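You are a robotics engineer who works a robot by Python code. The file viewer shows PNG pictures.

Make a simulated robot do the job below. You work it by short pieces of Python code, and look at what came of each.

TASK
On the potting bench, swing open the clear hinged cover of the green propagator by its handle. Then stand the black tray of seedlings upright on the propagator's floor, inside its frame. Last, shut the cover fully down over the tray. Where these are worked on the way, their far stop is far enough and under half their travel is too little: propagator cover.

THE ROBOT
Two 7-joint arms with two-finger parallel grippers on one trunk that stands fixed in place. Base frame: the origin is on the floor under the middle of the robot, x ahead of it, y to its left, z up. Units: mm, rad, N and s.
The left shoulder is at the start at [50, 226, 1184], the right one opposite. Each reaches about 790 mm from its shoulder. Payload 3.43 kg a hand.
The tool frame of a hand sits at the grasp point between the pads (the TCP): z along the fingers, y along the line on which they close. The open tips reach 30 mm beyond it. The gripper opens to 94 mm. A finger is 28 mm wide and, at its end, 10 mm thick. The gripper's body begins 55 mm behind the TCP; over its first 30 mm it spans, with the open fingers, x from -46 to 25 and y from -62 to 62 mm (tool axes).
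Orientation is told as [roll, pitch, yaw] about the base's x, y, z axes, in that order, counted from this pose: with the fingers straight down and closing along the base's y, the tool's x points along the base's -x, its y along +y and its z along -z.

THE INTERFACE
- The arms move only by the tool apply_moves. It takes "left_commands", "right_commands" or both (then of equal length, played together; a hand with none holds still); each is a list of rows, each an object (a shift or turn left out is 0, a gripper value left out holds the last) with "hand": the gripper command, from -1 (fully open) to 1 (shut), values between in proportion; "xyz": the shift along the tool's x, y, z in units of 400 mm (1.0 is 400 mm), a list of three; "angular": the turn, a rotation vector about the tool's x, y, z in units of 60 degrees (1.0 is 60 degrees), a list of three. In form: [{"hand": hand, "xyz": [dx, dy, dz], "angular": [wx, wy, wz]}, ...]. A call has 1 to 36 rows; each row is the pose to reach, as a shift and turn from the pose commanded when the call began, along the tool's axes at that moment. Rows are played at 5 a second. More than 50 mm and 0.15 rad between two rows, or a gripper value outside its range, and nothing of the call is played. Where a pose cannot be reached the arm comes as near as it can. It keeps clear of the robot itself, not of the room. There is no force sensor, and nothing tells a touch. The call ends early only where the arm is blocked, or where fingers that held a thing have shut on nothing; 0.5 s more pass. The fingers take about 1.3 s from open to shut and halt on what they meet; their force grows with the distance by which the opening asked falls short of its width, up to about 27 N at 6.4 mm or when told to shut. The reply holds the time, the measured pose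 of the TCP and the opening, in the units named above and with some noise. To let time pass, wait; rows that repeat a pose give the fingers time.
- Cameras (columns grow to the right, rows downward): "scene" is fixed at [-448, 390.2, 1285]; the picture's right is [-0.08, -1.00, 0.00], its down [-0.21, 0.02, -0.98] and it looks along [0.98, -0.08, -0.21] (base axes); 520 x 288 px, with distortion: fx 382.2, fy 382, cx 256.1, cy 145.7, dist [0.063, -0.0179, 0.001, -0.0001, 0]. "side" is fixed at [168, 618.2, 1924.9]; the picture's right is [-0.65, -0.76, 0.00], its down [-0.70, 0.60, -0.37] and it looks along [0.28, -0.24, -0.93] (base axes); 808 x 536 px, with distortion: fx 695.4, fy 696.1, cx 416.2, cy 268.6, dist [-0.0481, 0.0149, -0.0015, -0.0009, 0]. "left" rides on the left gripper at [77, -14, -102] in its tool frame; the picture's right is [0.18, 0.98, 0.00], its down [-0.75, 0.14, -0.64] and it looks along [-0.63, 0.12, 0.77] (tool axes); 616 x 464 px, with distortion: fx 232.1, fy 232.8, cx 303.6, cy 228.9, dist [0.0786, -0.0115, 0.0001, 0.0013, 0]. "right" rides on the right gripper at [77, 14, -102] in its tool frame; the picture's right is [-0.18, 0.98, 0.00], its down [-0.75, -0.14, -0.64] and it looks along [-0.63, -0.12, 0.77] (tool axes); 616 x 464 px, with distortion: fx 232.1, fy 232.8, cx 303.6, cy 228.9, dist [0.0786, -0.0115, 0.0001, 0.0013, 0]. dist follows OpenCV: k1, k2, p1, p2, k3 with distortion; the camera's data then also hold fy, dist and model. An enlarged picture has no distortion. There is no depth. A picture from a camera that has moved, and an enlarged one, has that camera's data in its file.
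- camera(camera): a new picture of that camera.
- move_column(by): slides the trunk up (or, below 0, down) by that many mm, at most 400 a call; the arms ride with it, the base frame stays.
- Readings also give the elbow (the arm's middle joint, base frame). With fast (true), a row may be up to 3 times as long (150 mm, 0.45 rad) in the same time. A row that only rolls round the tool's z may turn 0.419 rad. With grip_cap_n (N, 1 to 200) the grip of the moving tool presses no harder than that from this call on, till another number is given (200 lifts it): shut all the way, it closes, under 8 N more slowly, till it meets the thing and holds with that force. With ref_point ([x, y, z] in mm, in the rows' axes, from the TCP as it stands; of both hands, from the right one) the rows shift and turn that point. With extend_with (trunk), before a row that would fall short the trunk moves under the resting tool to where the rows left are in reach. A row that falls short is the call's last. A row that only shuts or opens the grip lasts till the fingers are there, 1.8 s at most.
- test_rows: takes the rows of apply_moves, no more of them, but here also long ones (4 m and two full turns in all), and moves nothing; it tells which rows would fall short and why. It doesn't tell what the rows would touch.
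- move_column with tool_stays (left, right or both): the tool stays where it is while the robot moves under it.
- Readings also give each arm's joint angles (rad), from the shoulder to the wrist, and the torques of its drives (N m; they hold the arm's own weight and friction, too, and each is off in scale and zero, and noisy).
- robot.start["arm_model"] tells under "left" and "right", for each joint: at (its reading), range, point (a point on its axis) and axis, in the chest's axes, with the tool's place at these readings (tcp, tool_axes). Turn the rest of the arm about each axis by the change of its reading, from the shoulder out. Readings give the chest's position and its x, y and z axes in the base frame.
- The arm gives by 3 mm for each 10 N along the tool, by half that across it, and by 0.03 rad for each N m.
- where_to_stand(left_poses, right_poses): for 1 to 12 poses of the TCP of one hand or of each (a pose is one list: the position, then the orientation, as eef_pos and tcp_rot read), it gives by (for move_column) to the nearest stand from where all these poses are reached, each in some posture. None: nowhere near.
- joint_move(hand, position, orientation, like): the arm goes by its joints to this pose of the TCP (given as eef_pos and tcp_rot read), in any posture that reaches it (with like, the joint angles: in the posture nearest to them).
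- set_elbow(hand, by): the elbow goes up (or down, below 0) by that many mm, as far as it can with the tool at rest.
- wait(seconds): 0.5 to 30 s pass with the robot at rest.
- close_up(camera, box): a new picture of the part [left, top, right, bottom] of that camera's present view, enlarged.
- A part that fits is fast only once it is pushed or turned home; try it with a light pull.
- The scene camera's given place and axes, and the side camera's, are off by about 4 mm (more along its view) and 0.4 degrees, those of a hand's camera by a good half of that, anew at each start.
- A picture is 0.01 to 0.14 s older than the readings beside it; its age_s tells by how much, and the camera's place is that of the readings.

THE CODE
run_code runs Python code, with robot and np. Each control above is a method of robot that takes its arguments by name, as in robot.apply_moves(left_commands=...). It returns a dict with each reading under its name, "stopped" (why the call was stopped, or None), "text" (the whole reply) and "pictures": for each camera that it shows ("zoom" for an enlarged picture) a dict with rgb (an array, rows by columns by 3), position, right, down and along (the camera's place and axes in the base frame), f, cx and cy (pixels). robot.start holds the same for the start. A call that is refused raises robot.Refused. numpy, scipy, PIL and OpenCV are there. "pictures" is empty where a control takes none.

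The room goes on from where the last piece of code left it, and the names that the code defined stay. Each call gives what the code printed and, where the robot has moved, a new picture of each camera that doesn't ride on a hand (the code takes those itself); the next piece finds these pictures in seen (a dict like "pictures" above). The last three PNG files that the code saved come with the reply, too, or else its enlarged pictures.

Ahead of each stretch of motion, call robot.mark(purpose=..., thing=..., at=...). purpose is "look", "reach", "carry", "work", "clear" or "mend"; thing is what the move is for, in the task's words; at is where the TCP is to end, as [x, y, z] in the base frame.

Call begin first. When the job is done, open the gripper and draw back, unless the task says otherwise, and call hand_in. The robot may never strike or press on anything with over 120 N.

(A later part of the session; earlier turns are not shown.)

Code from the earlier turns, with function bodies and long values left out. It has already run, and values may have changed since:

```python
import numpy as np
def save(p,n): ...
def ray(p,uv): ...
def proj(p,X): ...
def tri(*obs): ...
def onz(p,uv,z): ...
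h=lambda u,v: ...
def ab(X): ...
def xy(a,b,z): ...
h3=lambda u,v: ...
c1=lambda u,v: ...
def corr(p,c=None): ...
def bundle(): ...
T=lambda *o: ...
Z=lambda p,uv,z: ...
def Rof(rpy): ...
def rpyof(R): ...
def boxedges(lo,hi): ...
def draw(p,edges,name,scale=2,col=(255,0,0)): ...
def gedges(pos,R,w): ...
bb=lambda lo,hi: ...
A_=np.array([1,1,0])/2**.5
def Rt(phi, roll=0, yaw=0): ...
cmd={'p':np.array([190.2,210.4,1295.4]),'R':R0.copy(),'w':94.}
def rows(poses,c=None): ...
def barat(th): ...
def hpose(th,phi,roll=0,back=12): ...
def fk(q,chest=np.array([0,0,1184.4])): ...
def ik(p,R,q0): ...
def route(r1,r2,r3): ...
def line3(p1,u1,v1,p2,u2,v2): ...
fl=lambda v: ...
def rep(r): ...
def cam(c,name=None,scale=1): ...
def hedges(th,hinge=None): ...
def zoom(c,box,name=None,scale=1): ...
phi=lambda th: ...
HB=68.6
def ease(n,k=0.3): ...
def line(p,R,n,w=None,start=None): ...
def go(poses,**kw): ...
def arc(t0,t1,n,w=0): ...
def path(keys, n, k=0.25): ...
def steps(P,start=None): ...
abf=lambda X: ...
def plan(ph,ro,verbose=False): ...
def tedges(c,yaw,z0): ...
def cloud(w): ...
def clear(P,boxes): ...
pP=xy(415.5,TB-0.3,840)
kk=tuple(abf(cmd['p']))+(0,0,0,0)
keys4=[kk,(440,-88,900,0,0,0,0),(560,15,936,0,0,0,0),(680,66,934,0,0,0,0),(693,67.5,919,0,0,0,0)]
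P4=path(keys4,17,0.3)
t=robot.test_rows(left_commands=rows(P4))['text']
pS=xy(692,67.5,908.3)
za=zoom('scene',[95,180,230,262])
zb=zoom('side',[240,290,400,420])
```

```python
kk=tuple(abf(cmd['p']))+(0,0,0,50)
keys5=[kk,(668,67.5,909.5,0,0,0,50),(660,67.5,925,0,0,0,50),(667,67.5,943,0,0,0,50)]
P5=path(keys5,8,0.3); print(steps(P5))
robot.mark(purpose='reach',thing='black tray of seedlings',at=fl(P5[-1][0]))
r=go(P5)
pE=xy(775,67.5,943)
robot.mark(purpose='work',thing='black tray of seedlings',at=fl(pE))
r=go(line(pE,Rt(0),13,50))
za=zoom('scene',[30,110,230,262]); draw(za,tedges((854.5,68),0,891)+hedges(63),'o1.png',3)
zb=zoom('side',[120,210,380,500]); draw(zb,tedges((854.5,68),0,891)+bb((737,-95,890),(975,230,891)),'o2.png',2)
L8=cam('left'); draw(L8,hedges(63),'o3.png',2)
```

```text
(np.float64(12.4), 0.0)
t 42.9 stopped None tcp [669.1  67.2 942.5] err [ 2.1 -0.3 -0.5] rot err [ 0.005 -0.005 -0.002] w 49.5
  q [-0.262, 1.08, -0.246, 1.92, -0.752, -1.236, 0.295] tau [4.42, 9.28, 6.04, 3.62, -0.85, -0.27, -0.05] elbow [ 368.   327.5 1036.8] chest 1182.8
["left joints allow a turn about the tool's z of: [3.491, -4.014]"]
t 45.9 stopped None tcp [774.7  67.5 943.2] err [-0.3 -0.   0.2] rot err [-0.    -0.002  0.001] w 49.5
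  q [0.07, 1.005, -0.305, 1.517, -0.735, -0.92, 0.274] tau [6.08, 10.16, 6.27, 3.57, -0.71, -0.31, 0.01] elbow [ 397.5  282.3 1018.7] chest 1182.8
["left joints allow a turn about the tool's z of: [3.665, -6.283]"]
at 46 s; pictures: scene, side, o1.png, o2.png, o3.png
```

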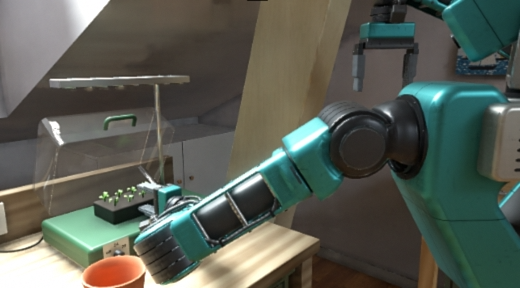

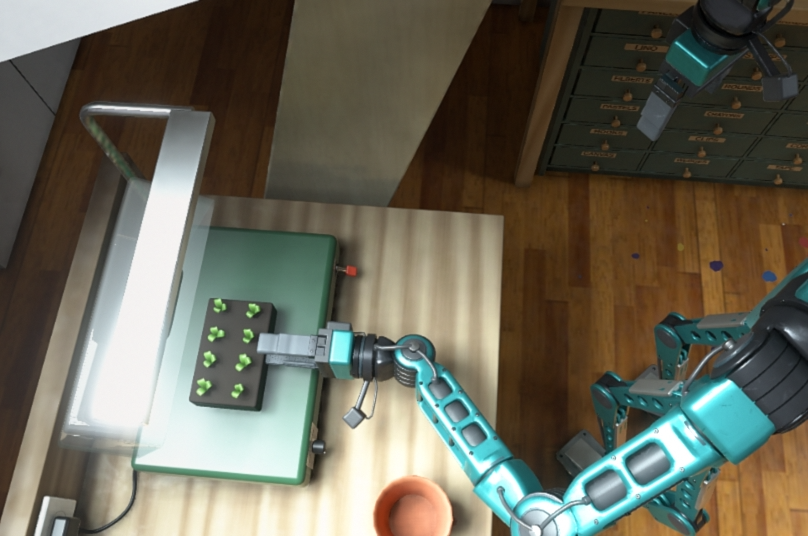

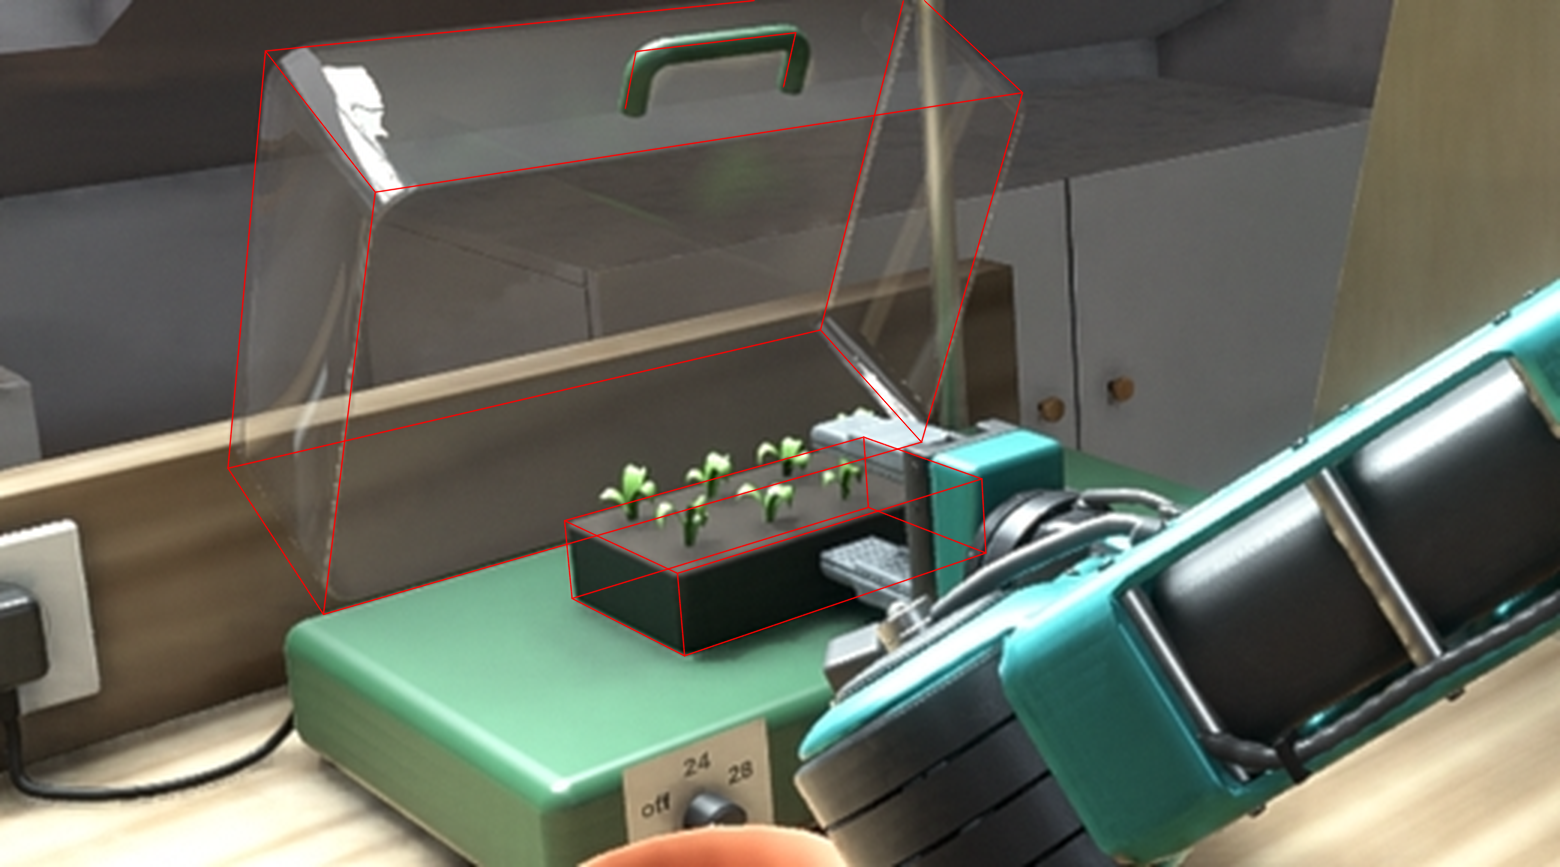

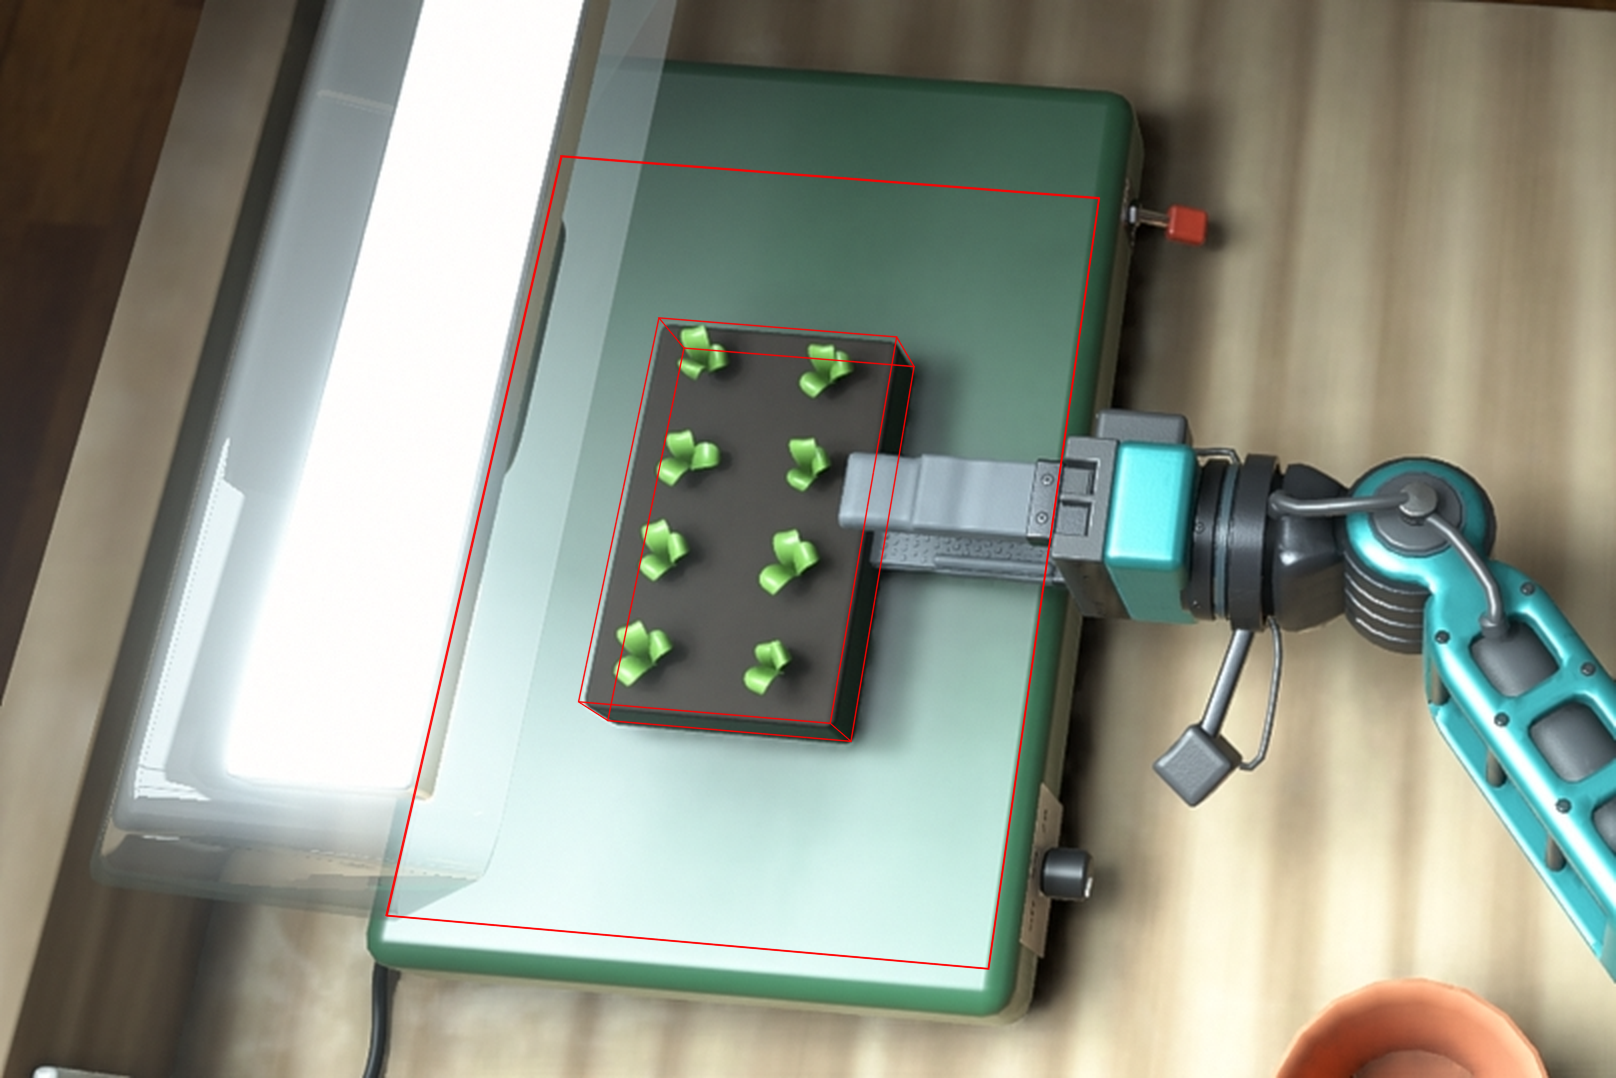

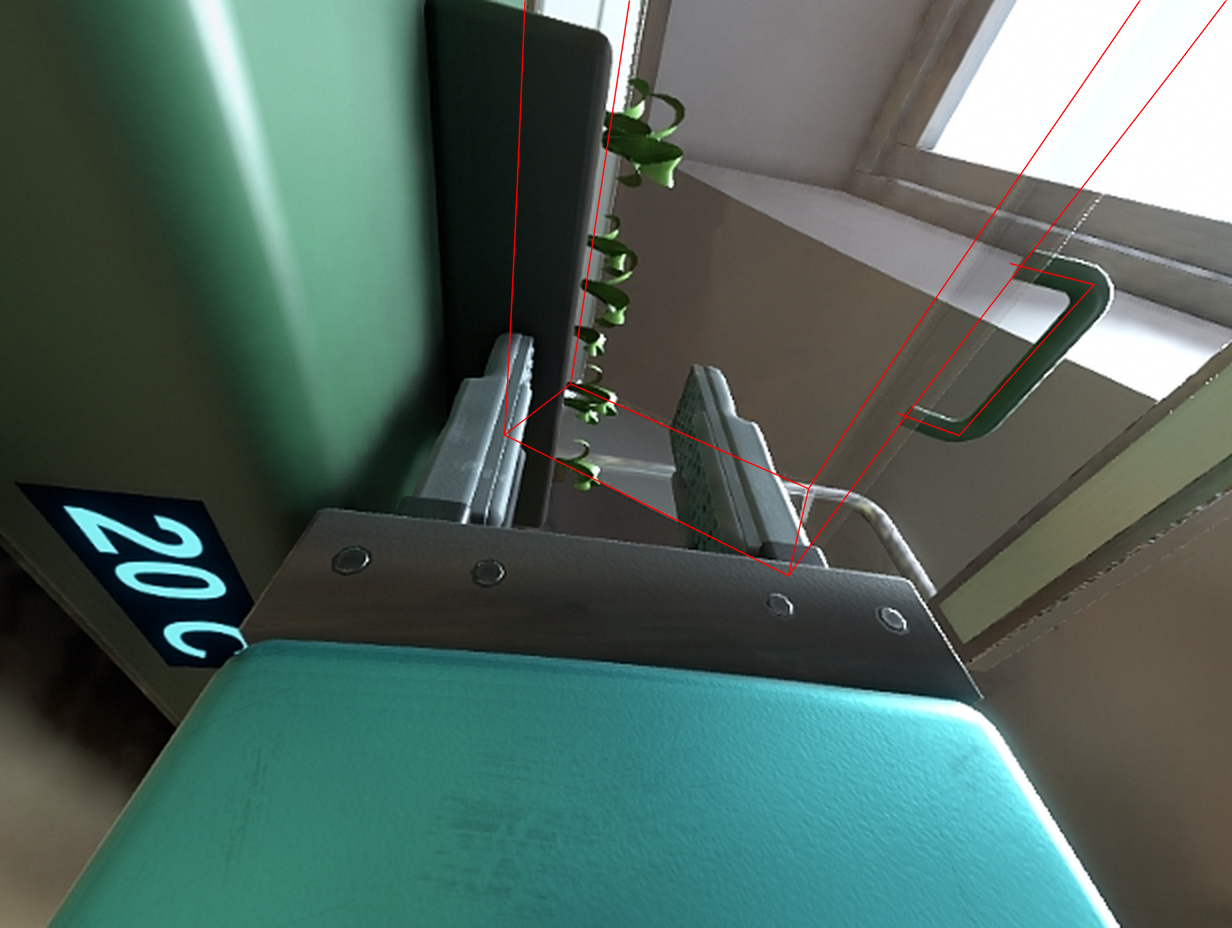

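```python
bar=line3(L8,h(1075,316),h(985,415),za,h3(670,51),h3(775,39)); print(bar, barat(62.5))
ba,bz=np.mean(bar,0)[[0,2]]
assert abs(ba-875.5)<4 and abs(bz-1144)<3
ba,bz=(ba+875.5)/2,(bz+1143.8)/2
kk=tuple(abf(cmd['p']))+(0,0,0,22); f62=phi(62.3)
keys6=[kk,(764,67.5,965,0,0,0,22),(785,68,1105,f62,0,0,22),(822,68,bz,f62,0,0,22),(ba-10,68,bz,f62,0,0,22)]
P6=path(keys6,14,0.35); print(steps(P6)); print([ab(p[0]) for p in P6])
robot.mark(purpose='reach',thing='handle of the propagator cover',at=fl(P6[-1][0]))
r=go(P6+[P6[-1][:2]+(0,)],grip_cap_n=10)
L9=zoom('left',[200,120,400,270],'z.png',1)
```

```text
[array([ 872.6,   94. , 1142.9]), array([ 872.5,   41.5, 1142.7])] [ 875.85554323 1143.90917016]
(np.float64(30.4), 0.005)
[array([773.4,  67.5, 945.6]), array([768.2,  67.5, 953.3]), array([764. ,  67.5, 966.7]), array([764.6,  67.5, 986.6]), array([ 766.8,   67.6, 1013.8]), array([ 770.8,   67.8, 1043.9]), array([ 776.3,   67.9, 1073. ]), array([ 783.2,   68. , 1099.4]), array([ 796.4,   68. , 1125.4]), array([ 817.9,   68. , 1142.7]), array([ 836.1,   68. , 1143.3]), array([ 851.1,   68. , 1143.3]), array([ 860.7,   68. , 1143.3]), array([ 864. ,   68. , 1143.3])]
t 50.4 stopped None tcp [ 864.9   68.  1143.9] err [0.9 0.  0.6] rot err [0.005 0.    0.004] w 12.0
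  q [0.588, 1.131, -0.314, 1.393, -0.206, -0.777, -0.321] tau [9.38, 10.39, 6.51, 3.25, -0.38, 0.26, 0.23] elbow [ 451.8  251.7 1083.6] chest 1184.8
["left joints allow a turn about the tool's z of: [3.142, -6.283]"]
at 50 s; pictures: scene, side, z.png
```

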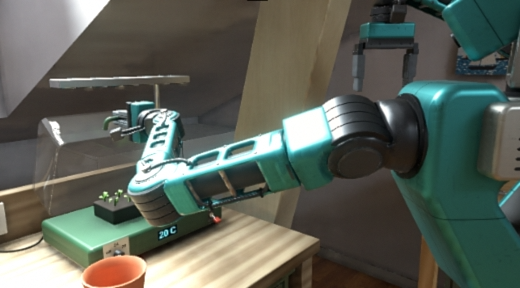

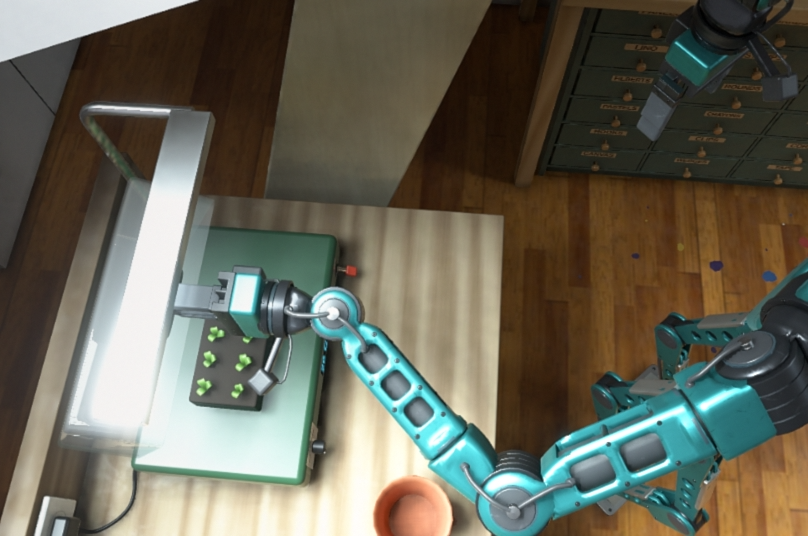

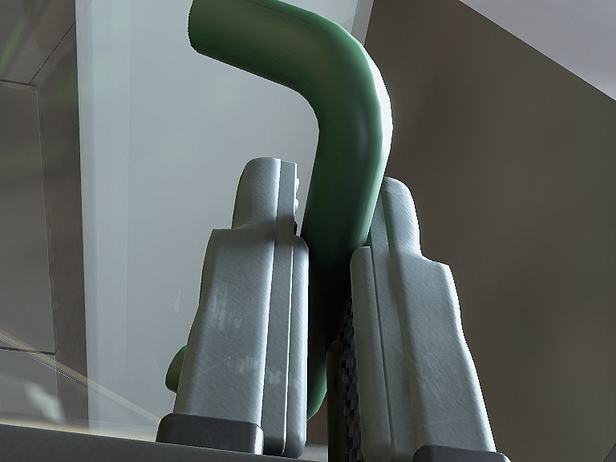

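```python
HB=68.0
P7=arc(62.3,-0.3,20); P7=[(p-0.7*A_,R,w) for p,R,w in P7]; print(steps(P7))
t=robot.test_rows(left_commands=rows(P7))['text']; print(t)
if t.startswith('every'):
    robot.mark(purpose='work',thing='propagator cover',at=fl(P7[-1][0]))
    r=go(P7)
    za=zoom('scene',[35,178,135,256],'o1.png',3)
    zb=zoom('side',[290,320,380,480],'o2.png',2)
    L9=zoom('left',[200,120,400,270],'z.png',1)
```

```text
(np.float64(21.1), 0.02)
every row is in reach
t 54.7 stopped None tcp [693.1  68.3 922.1] err [0.6 0.3 1.4] rot err [-0.011  0.003 -0.004] w 11.9
  q [-0.166, 1.169, -0.281, 1.878, -0.377, -1.148, 0.199] tau [2.86, 7.76, 3.44, 2.5, 0.33, 0.52, -0.01] elbow [ 391.9  320.8 1055.8] chest 1184.7
["left joints allow a turn about the tool's z of: [3.491, -3.665]"]
at 55 s; pictures: scene, side, o1.png, o2.png, z.png
```

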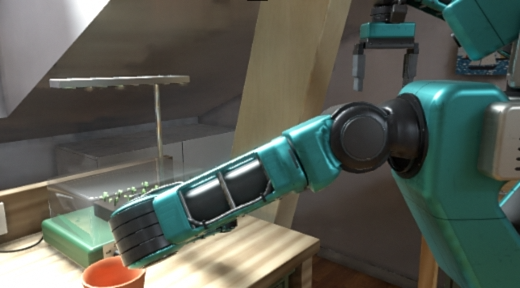

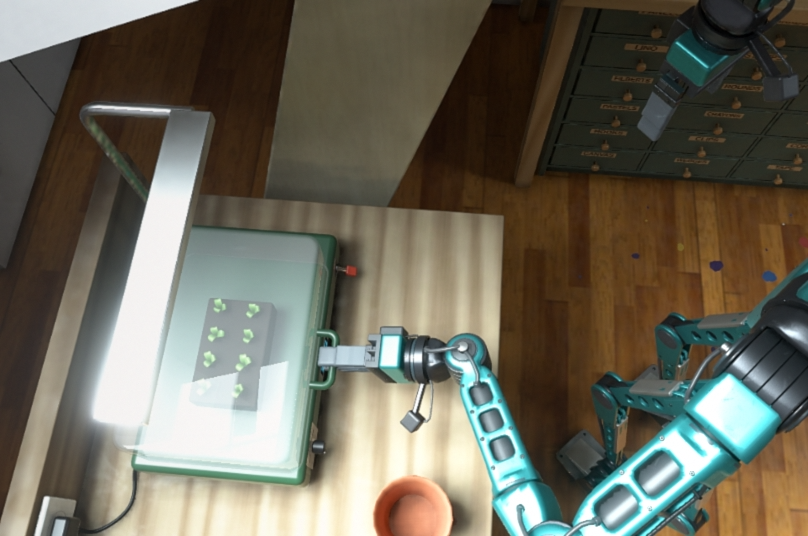

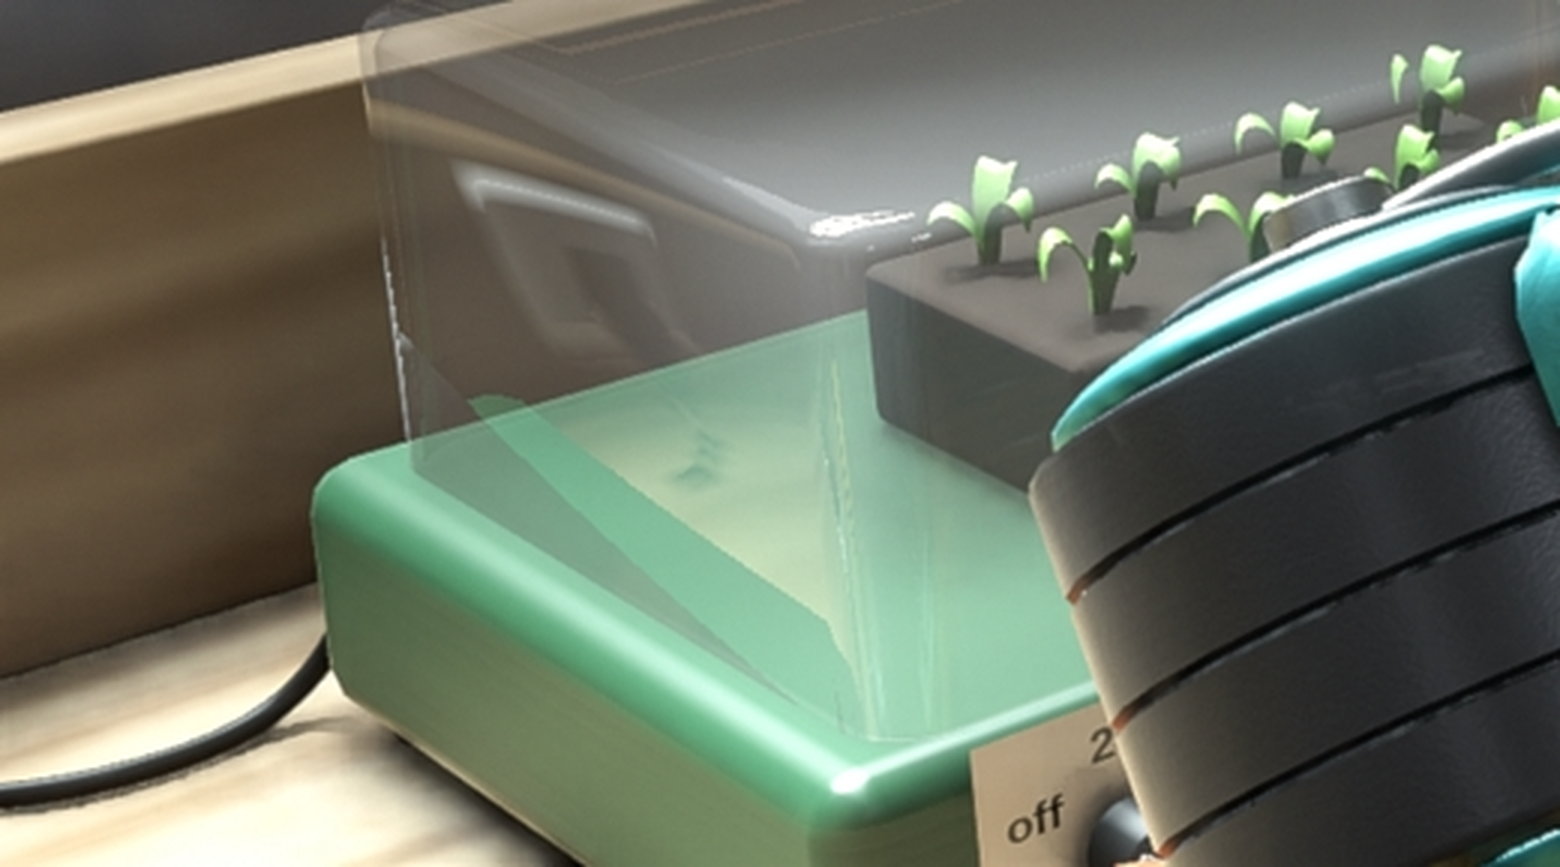

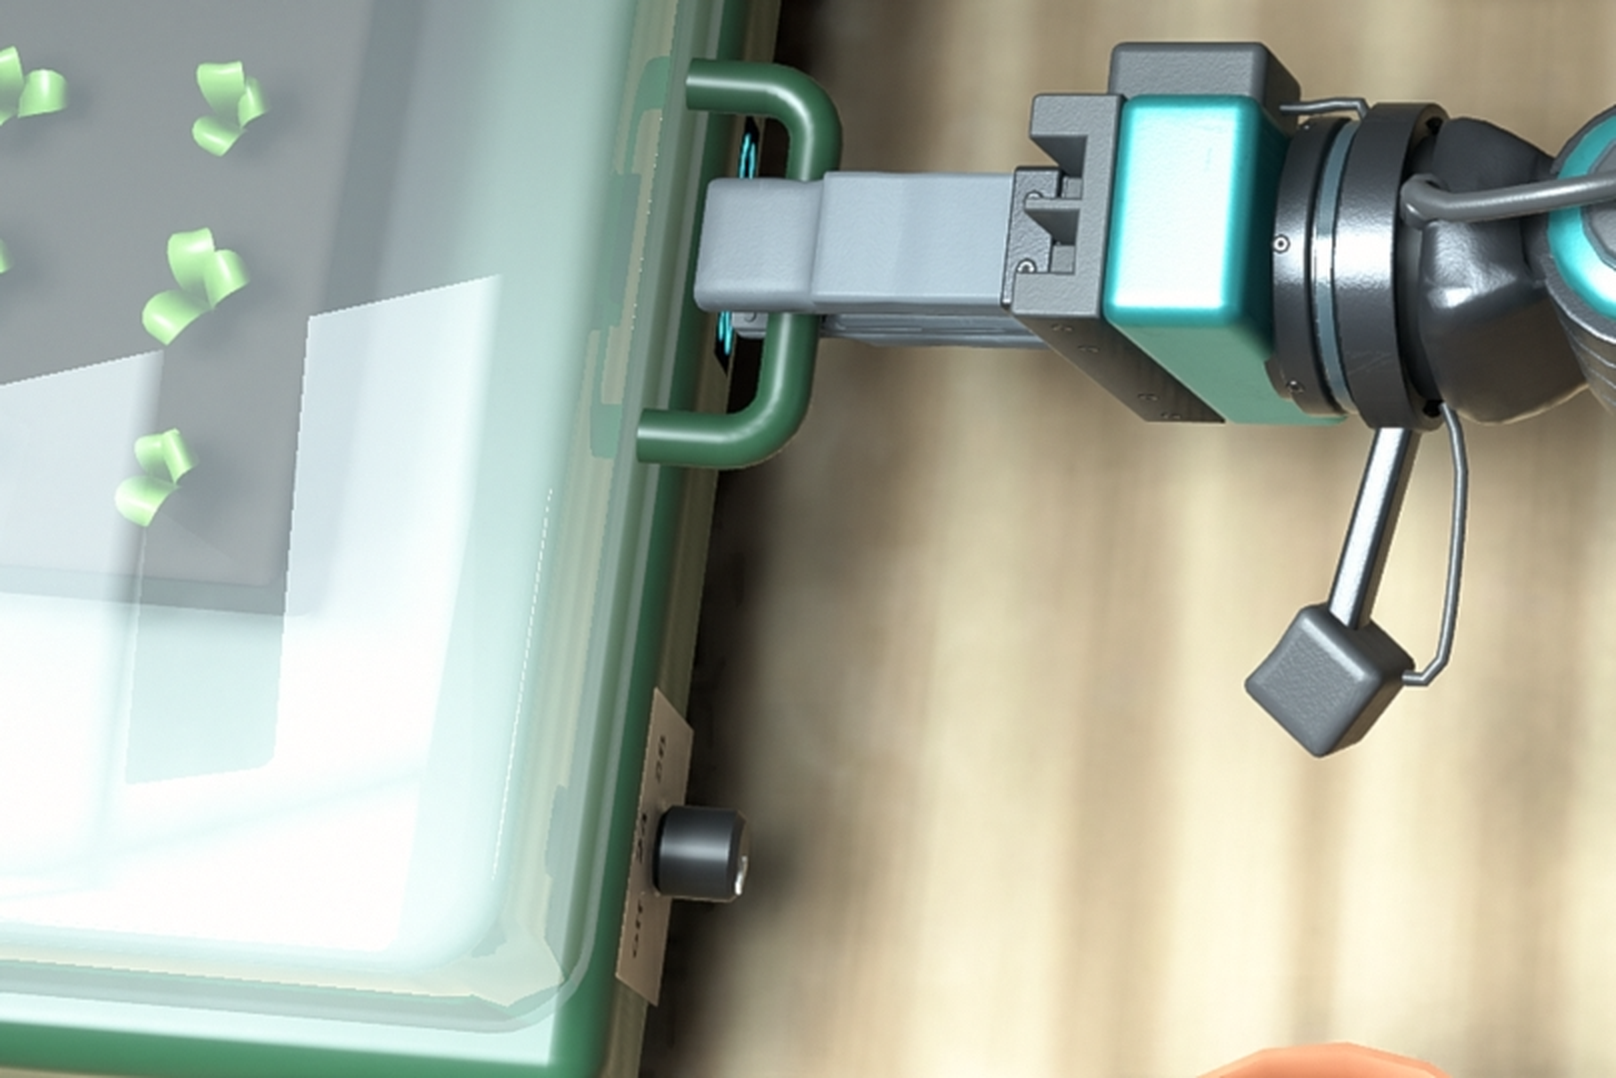

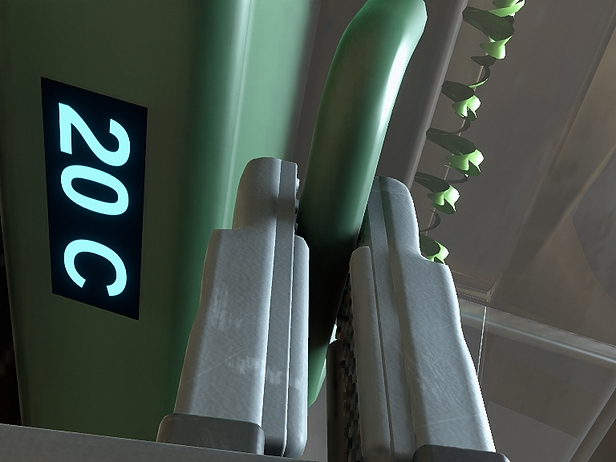

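```python
p0=cmd['p']; f0=phi(-0.3); pb=abf(p0-38*cmd['R'][:,2])
keys8=[tuple(abf(p0))+(f0,0,0,30),tuple(pb)+(f0,0,0,30),(590,60,975,20,0,0,94)]
P8=[(p0,cmd['R'],30)]+path(keys8,9,0.35); print(steps(P8))
robot.mark(purpose='clear',thing='handle of the propagator cover',at=fl(P8[-1][0]))
r=go(P8)
za=zoom('scene',[30,150,230,270],'o1.png',2)
zb=zoom('side',[60,80,530,536],'o2.png',1)
L10=cam('left','o3.png',2)
```

```text
(np.float64(20.0), 0.024)
t 57.4 stopped None tcp [588.7  58.3 976.7] err [-1.3 -1.7  1.7] rot err [-0.004 -0.004  0.   ] w 93.6
  q [-0.49, 1.421, -0.07, 2.353, -0.168, -1.506, 0.281] tau [3.27, 8.25, 5.6, 2.82, -0.8, -0.34, 0.03] elbow [ 401.1  339.6 1131.4] chest 1184.9
["left joints allow a turn about the tool's z of: [3.316, -3.491]"]
at 57 s; pictures: scene, side, o1.png, o2.png, o3.png
```

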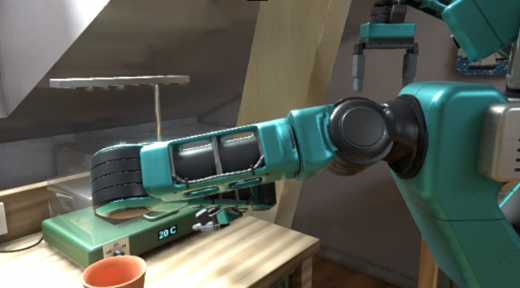

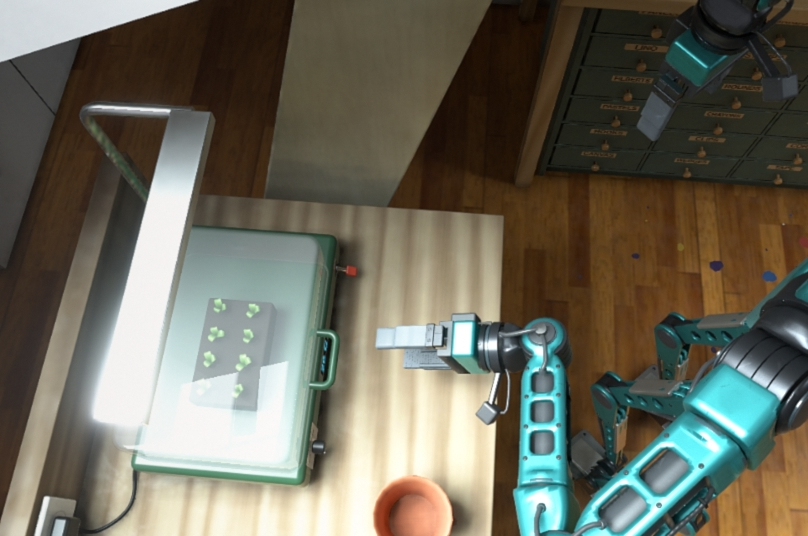

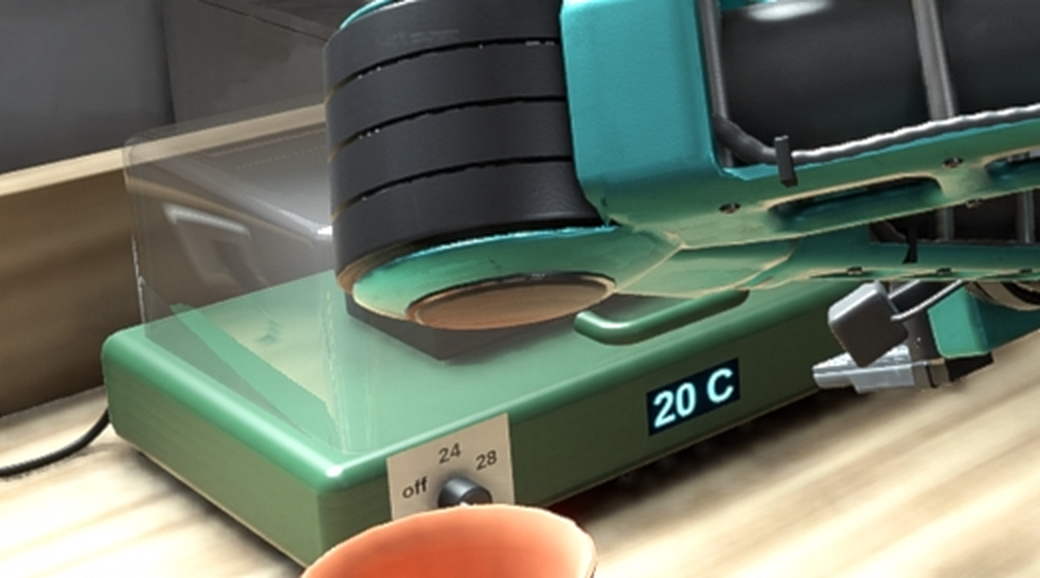

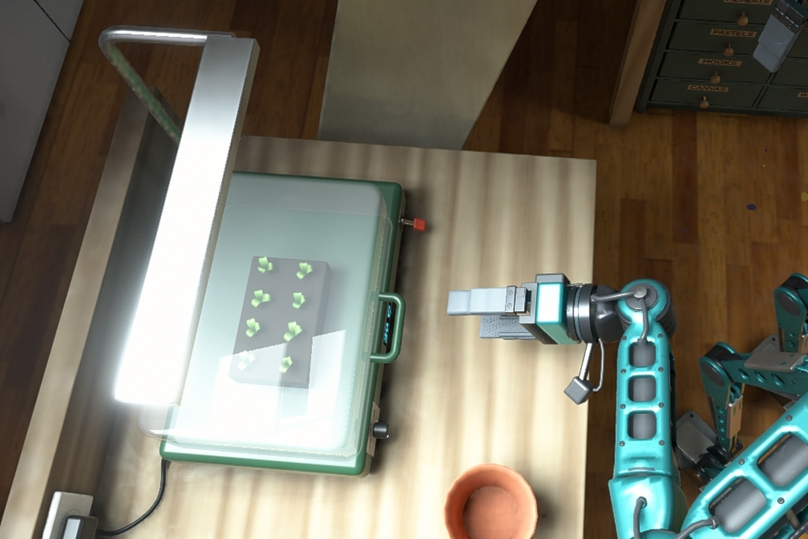

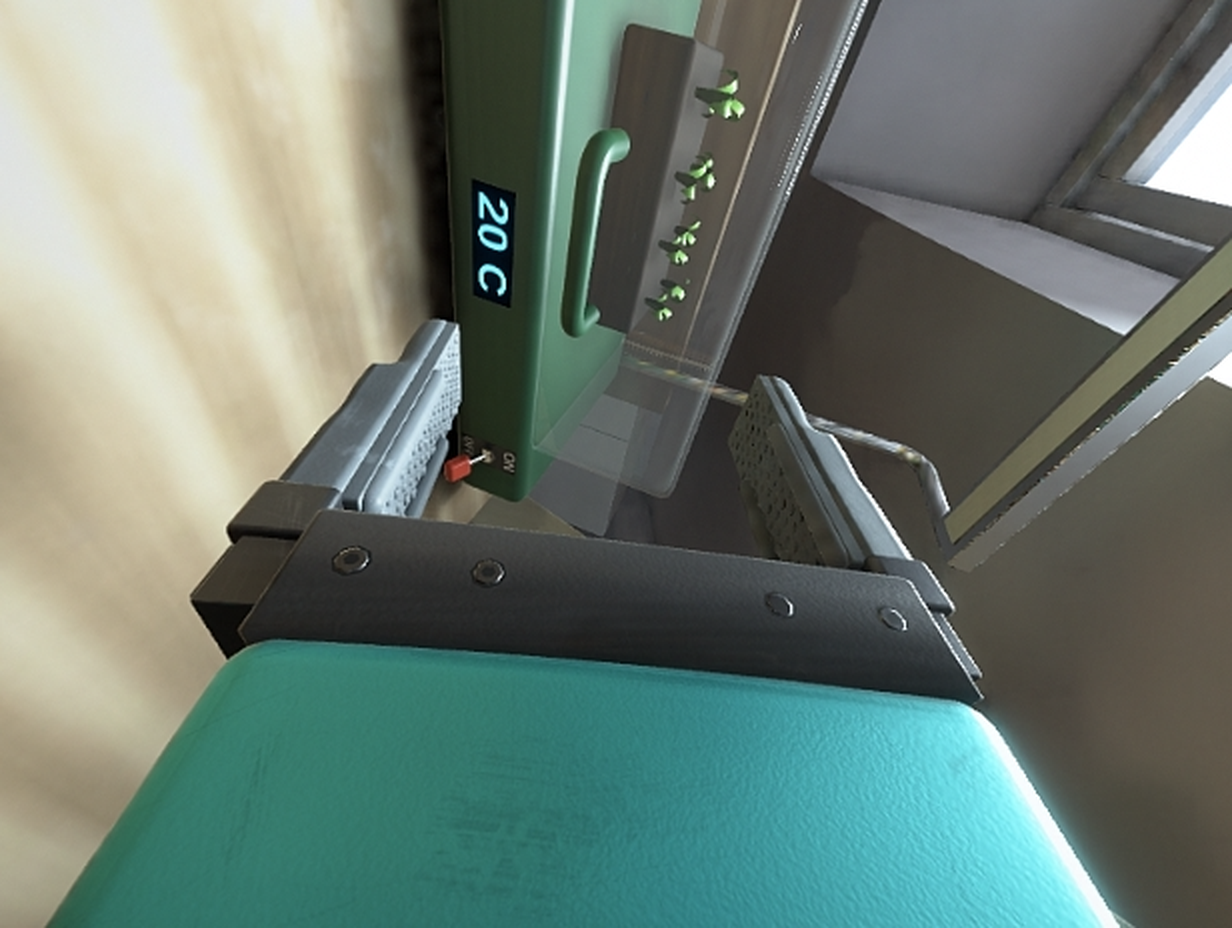

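Request:
hand_in()

```text
Handed in.
```

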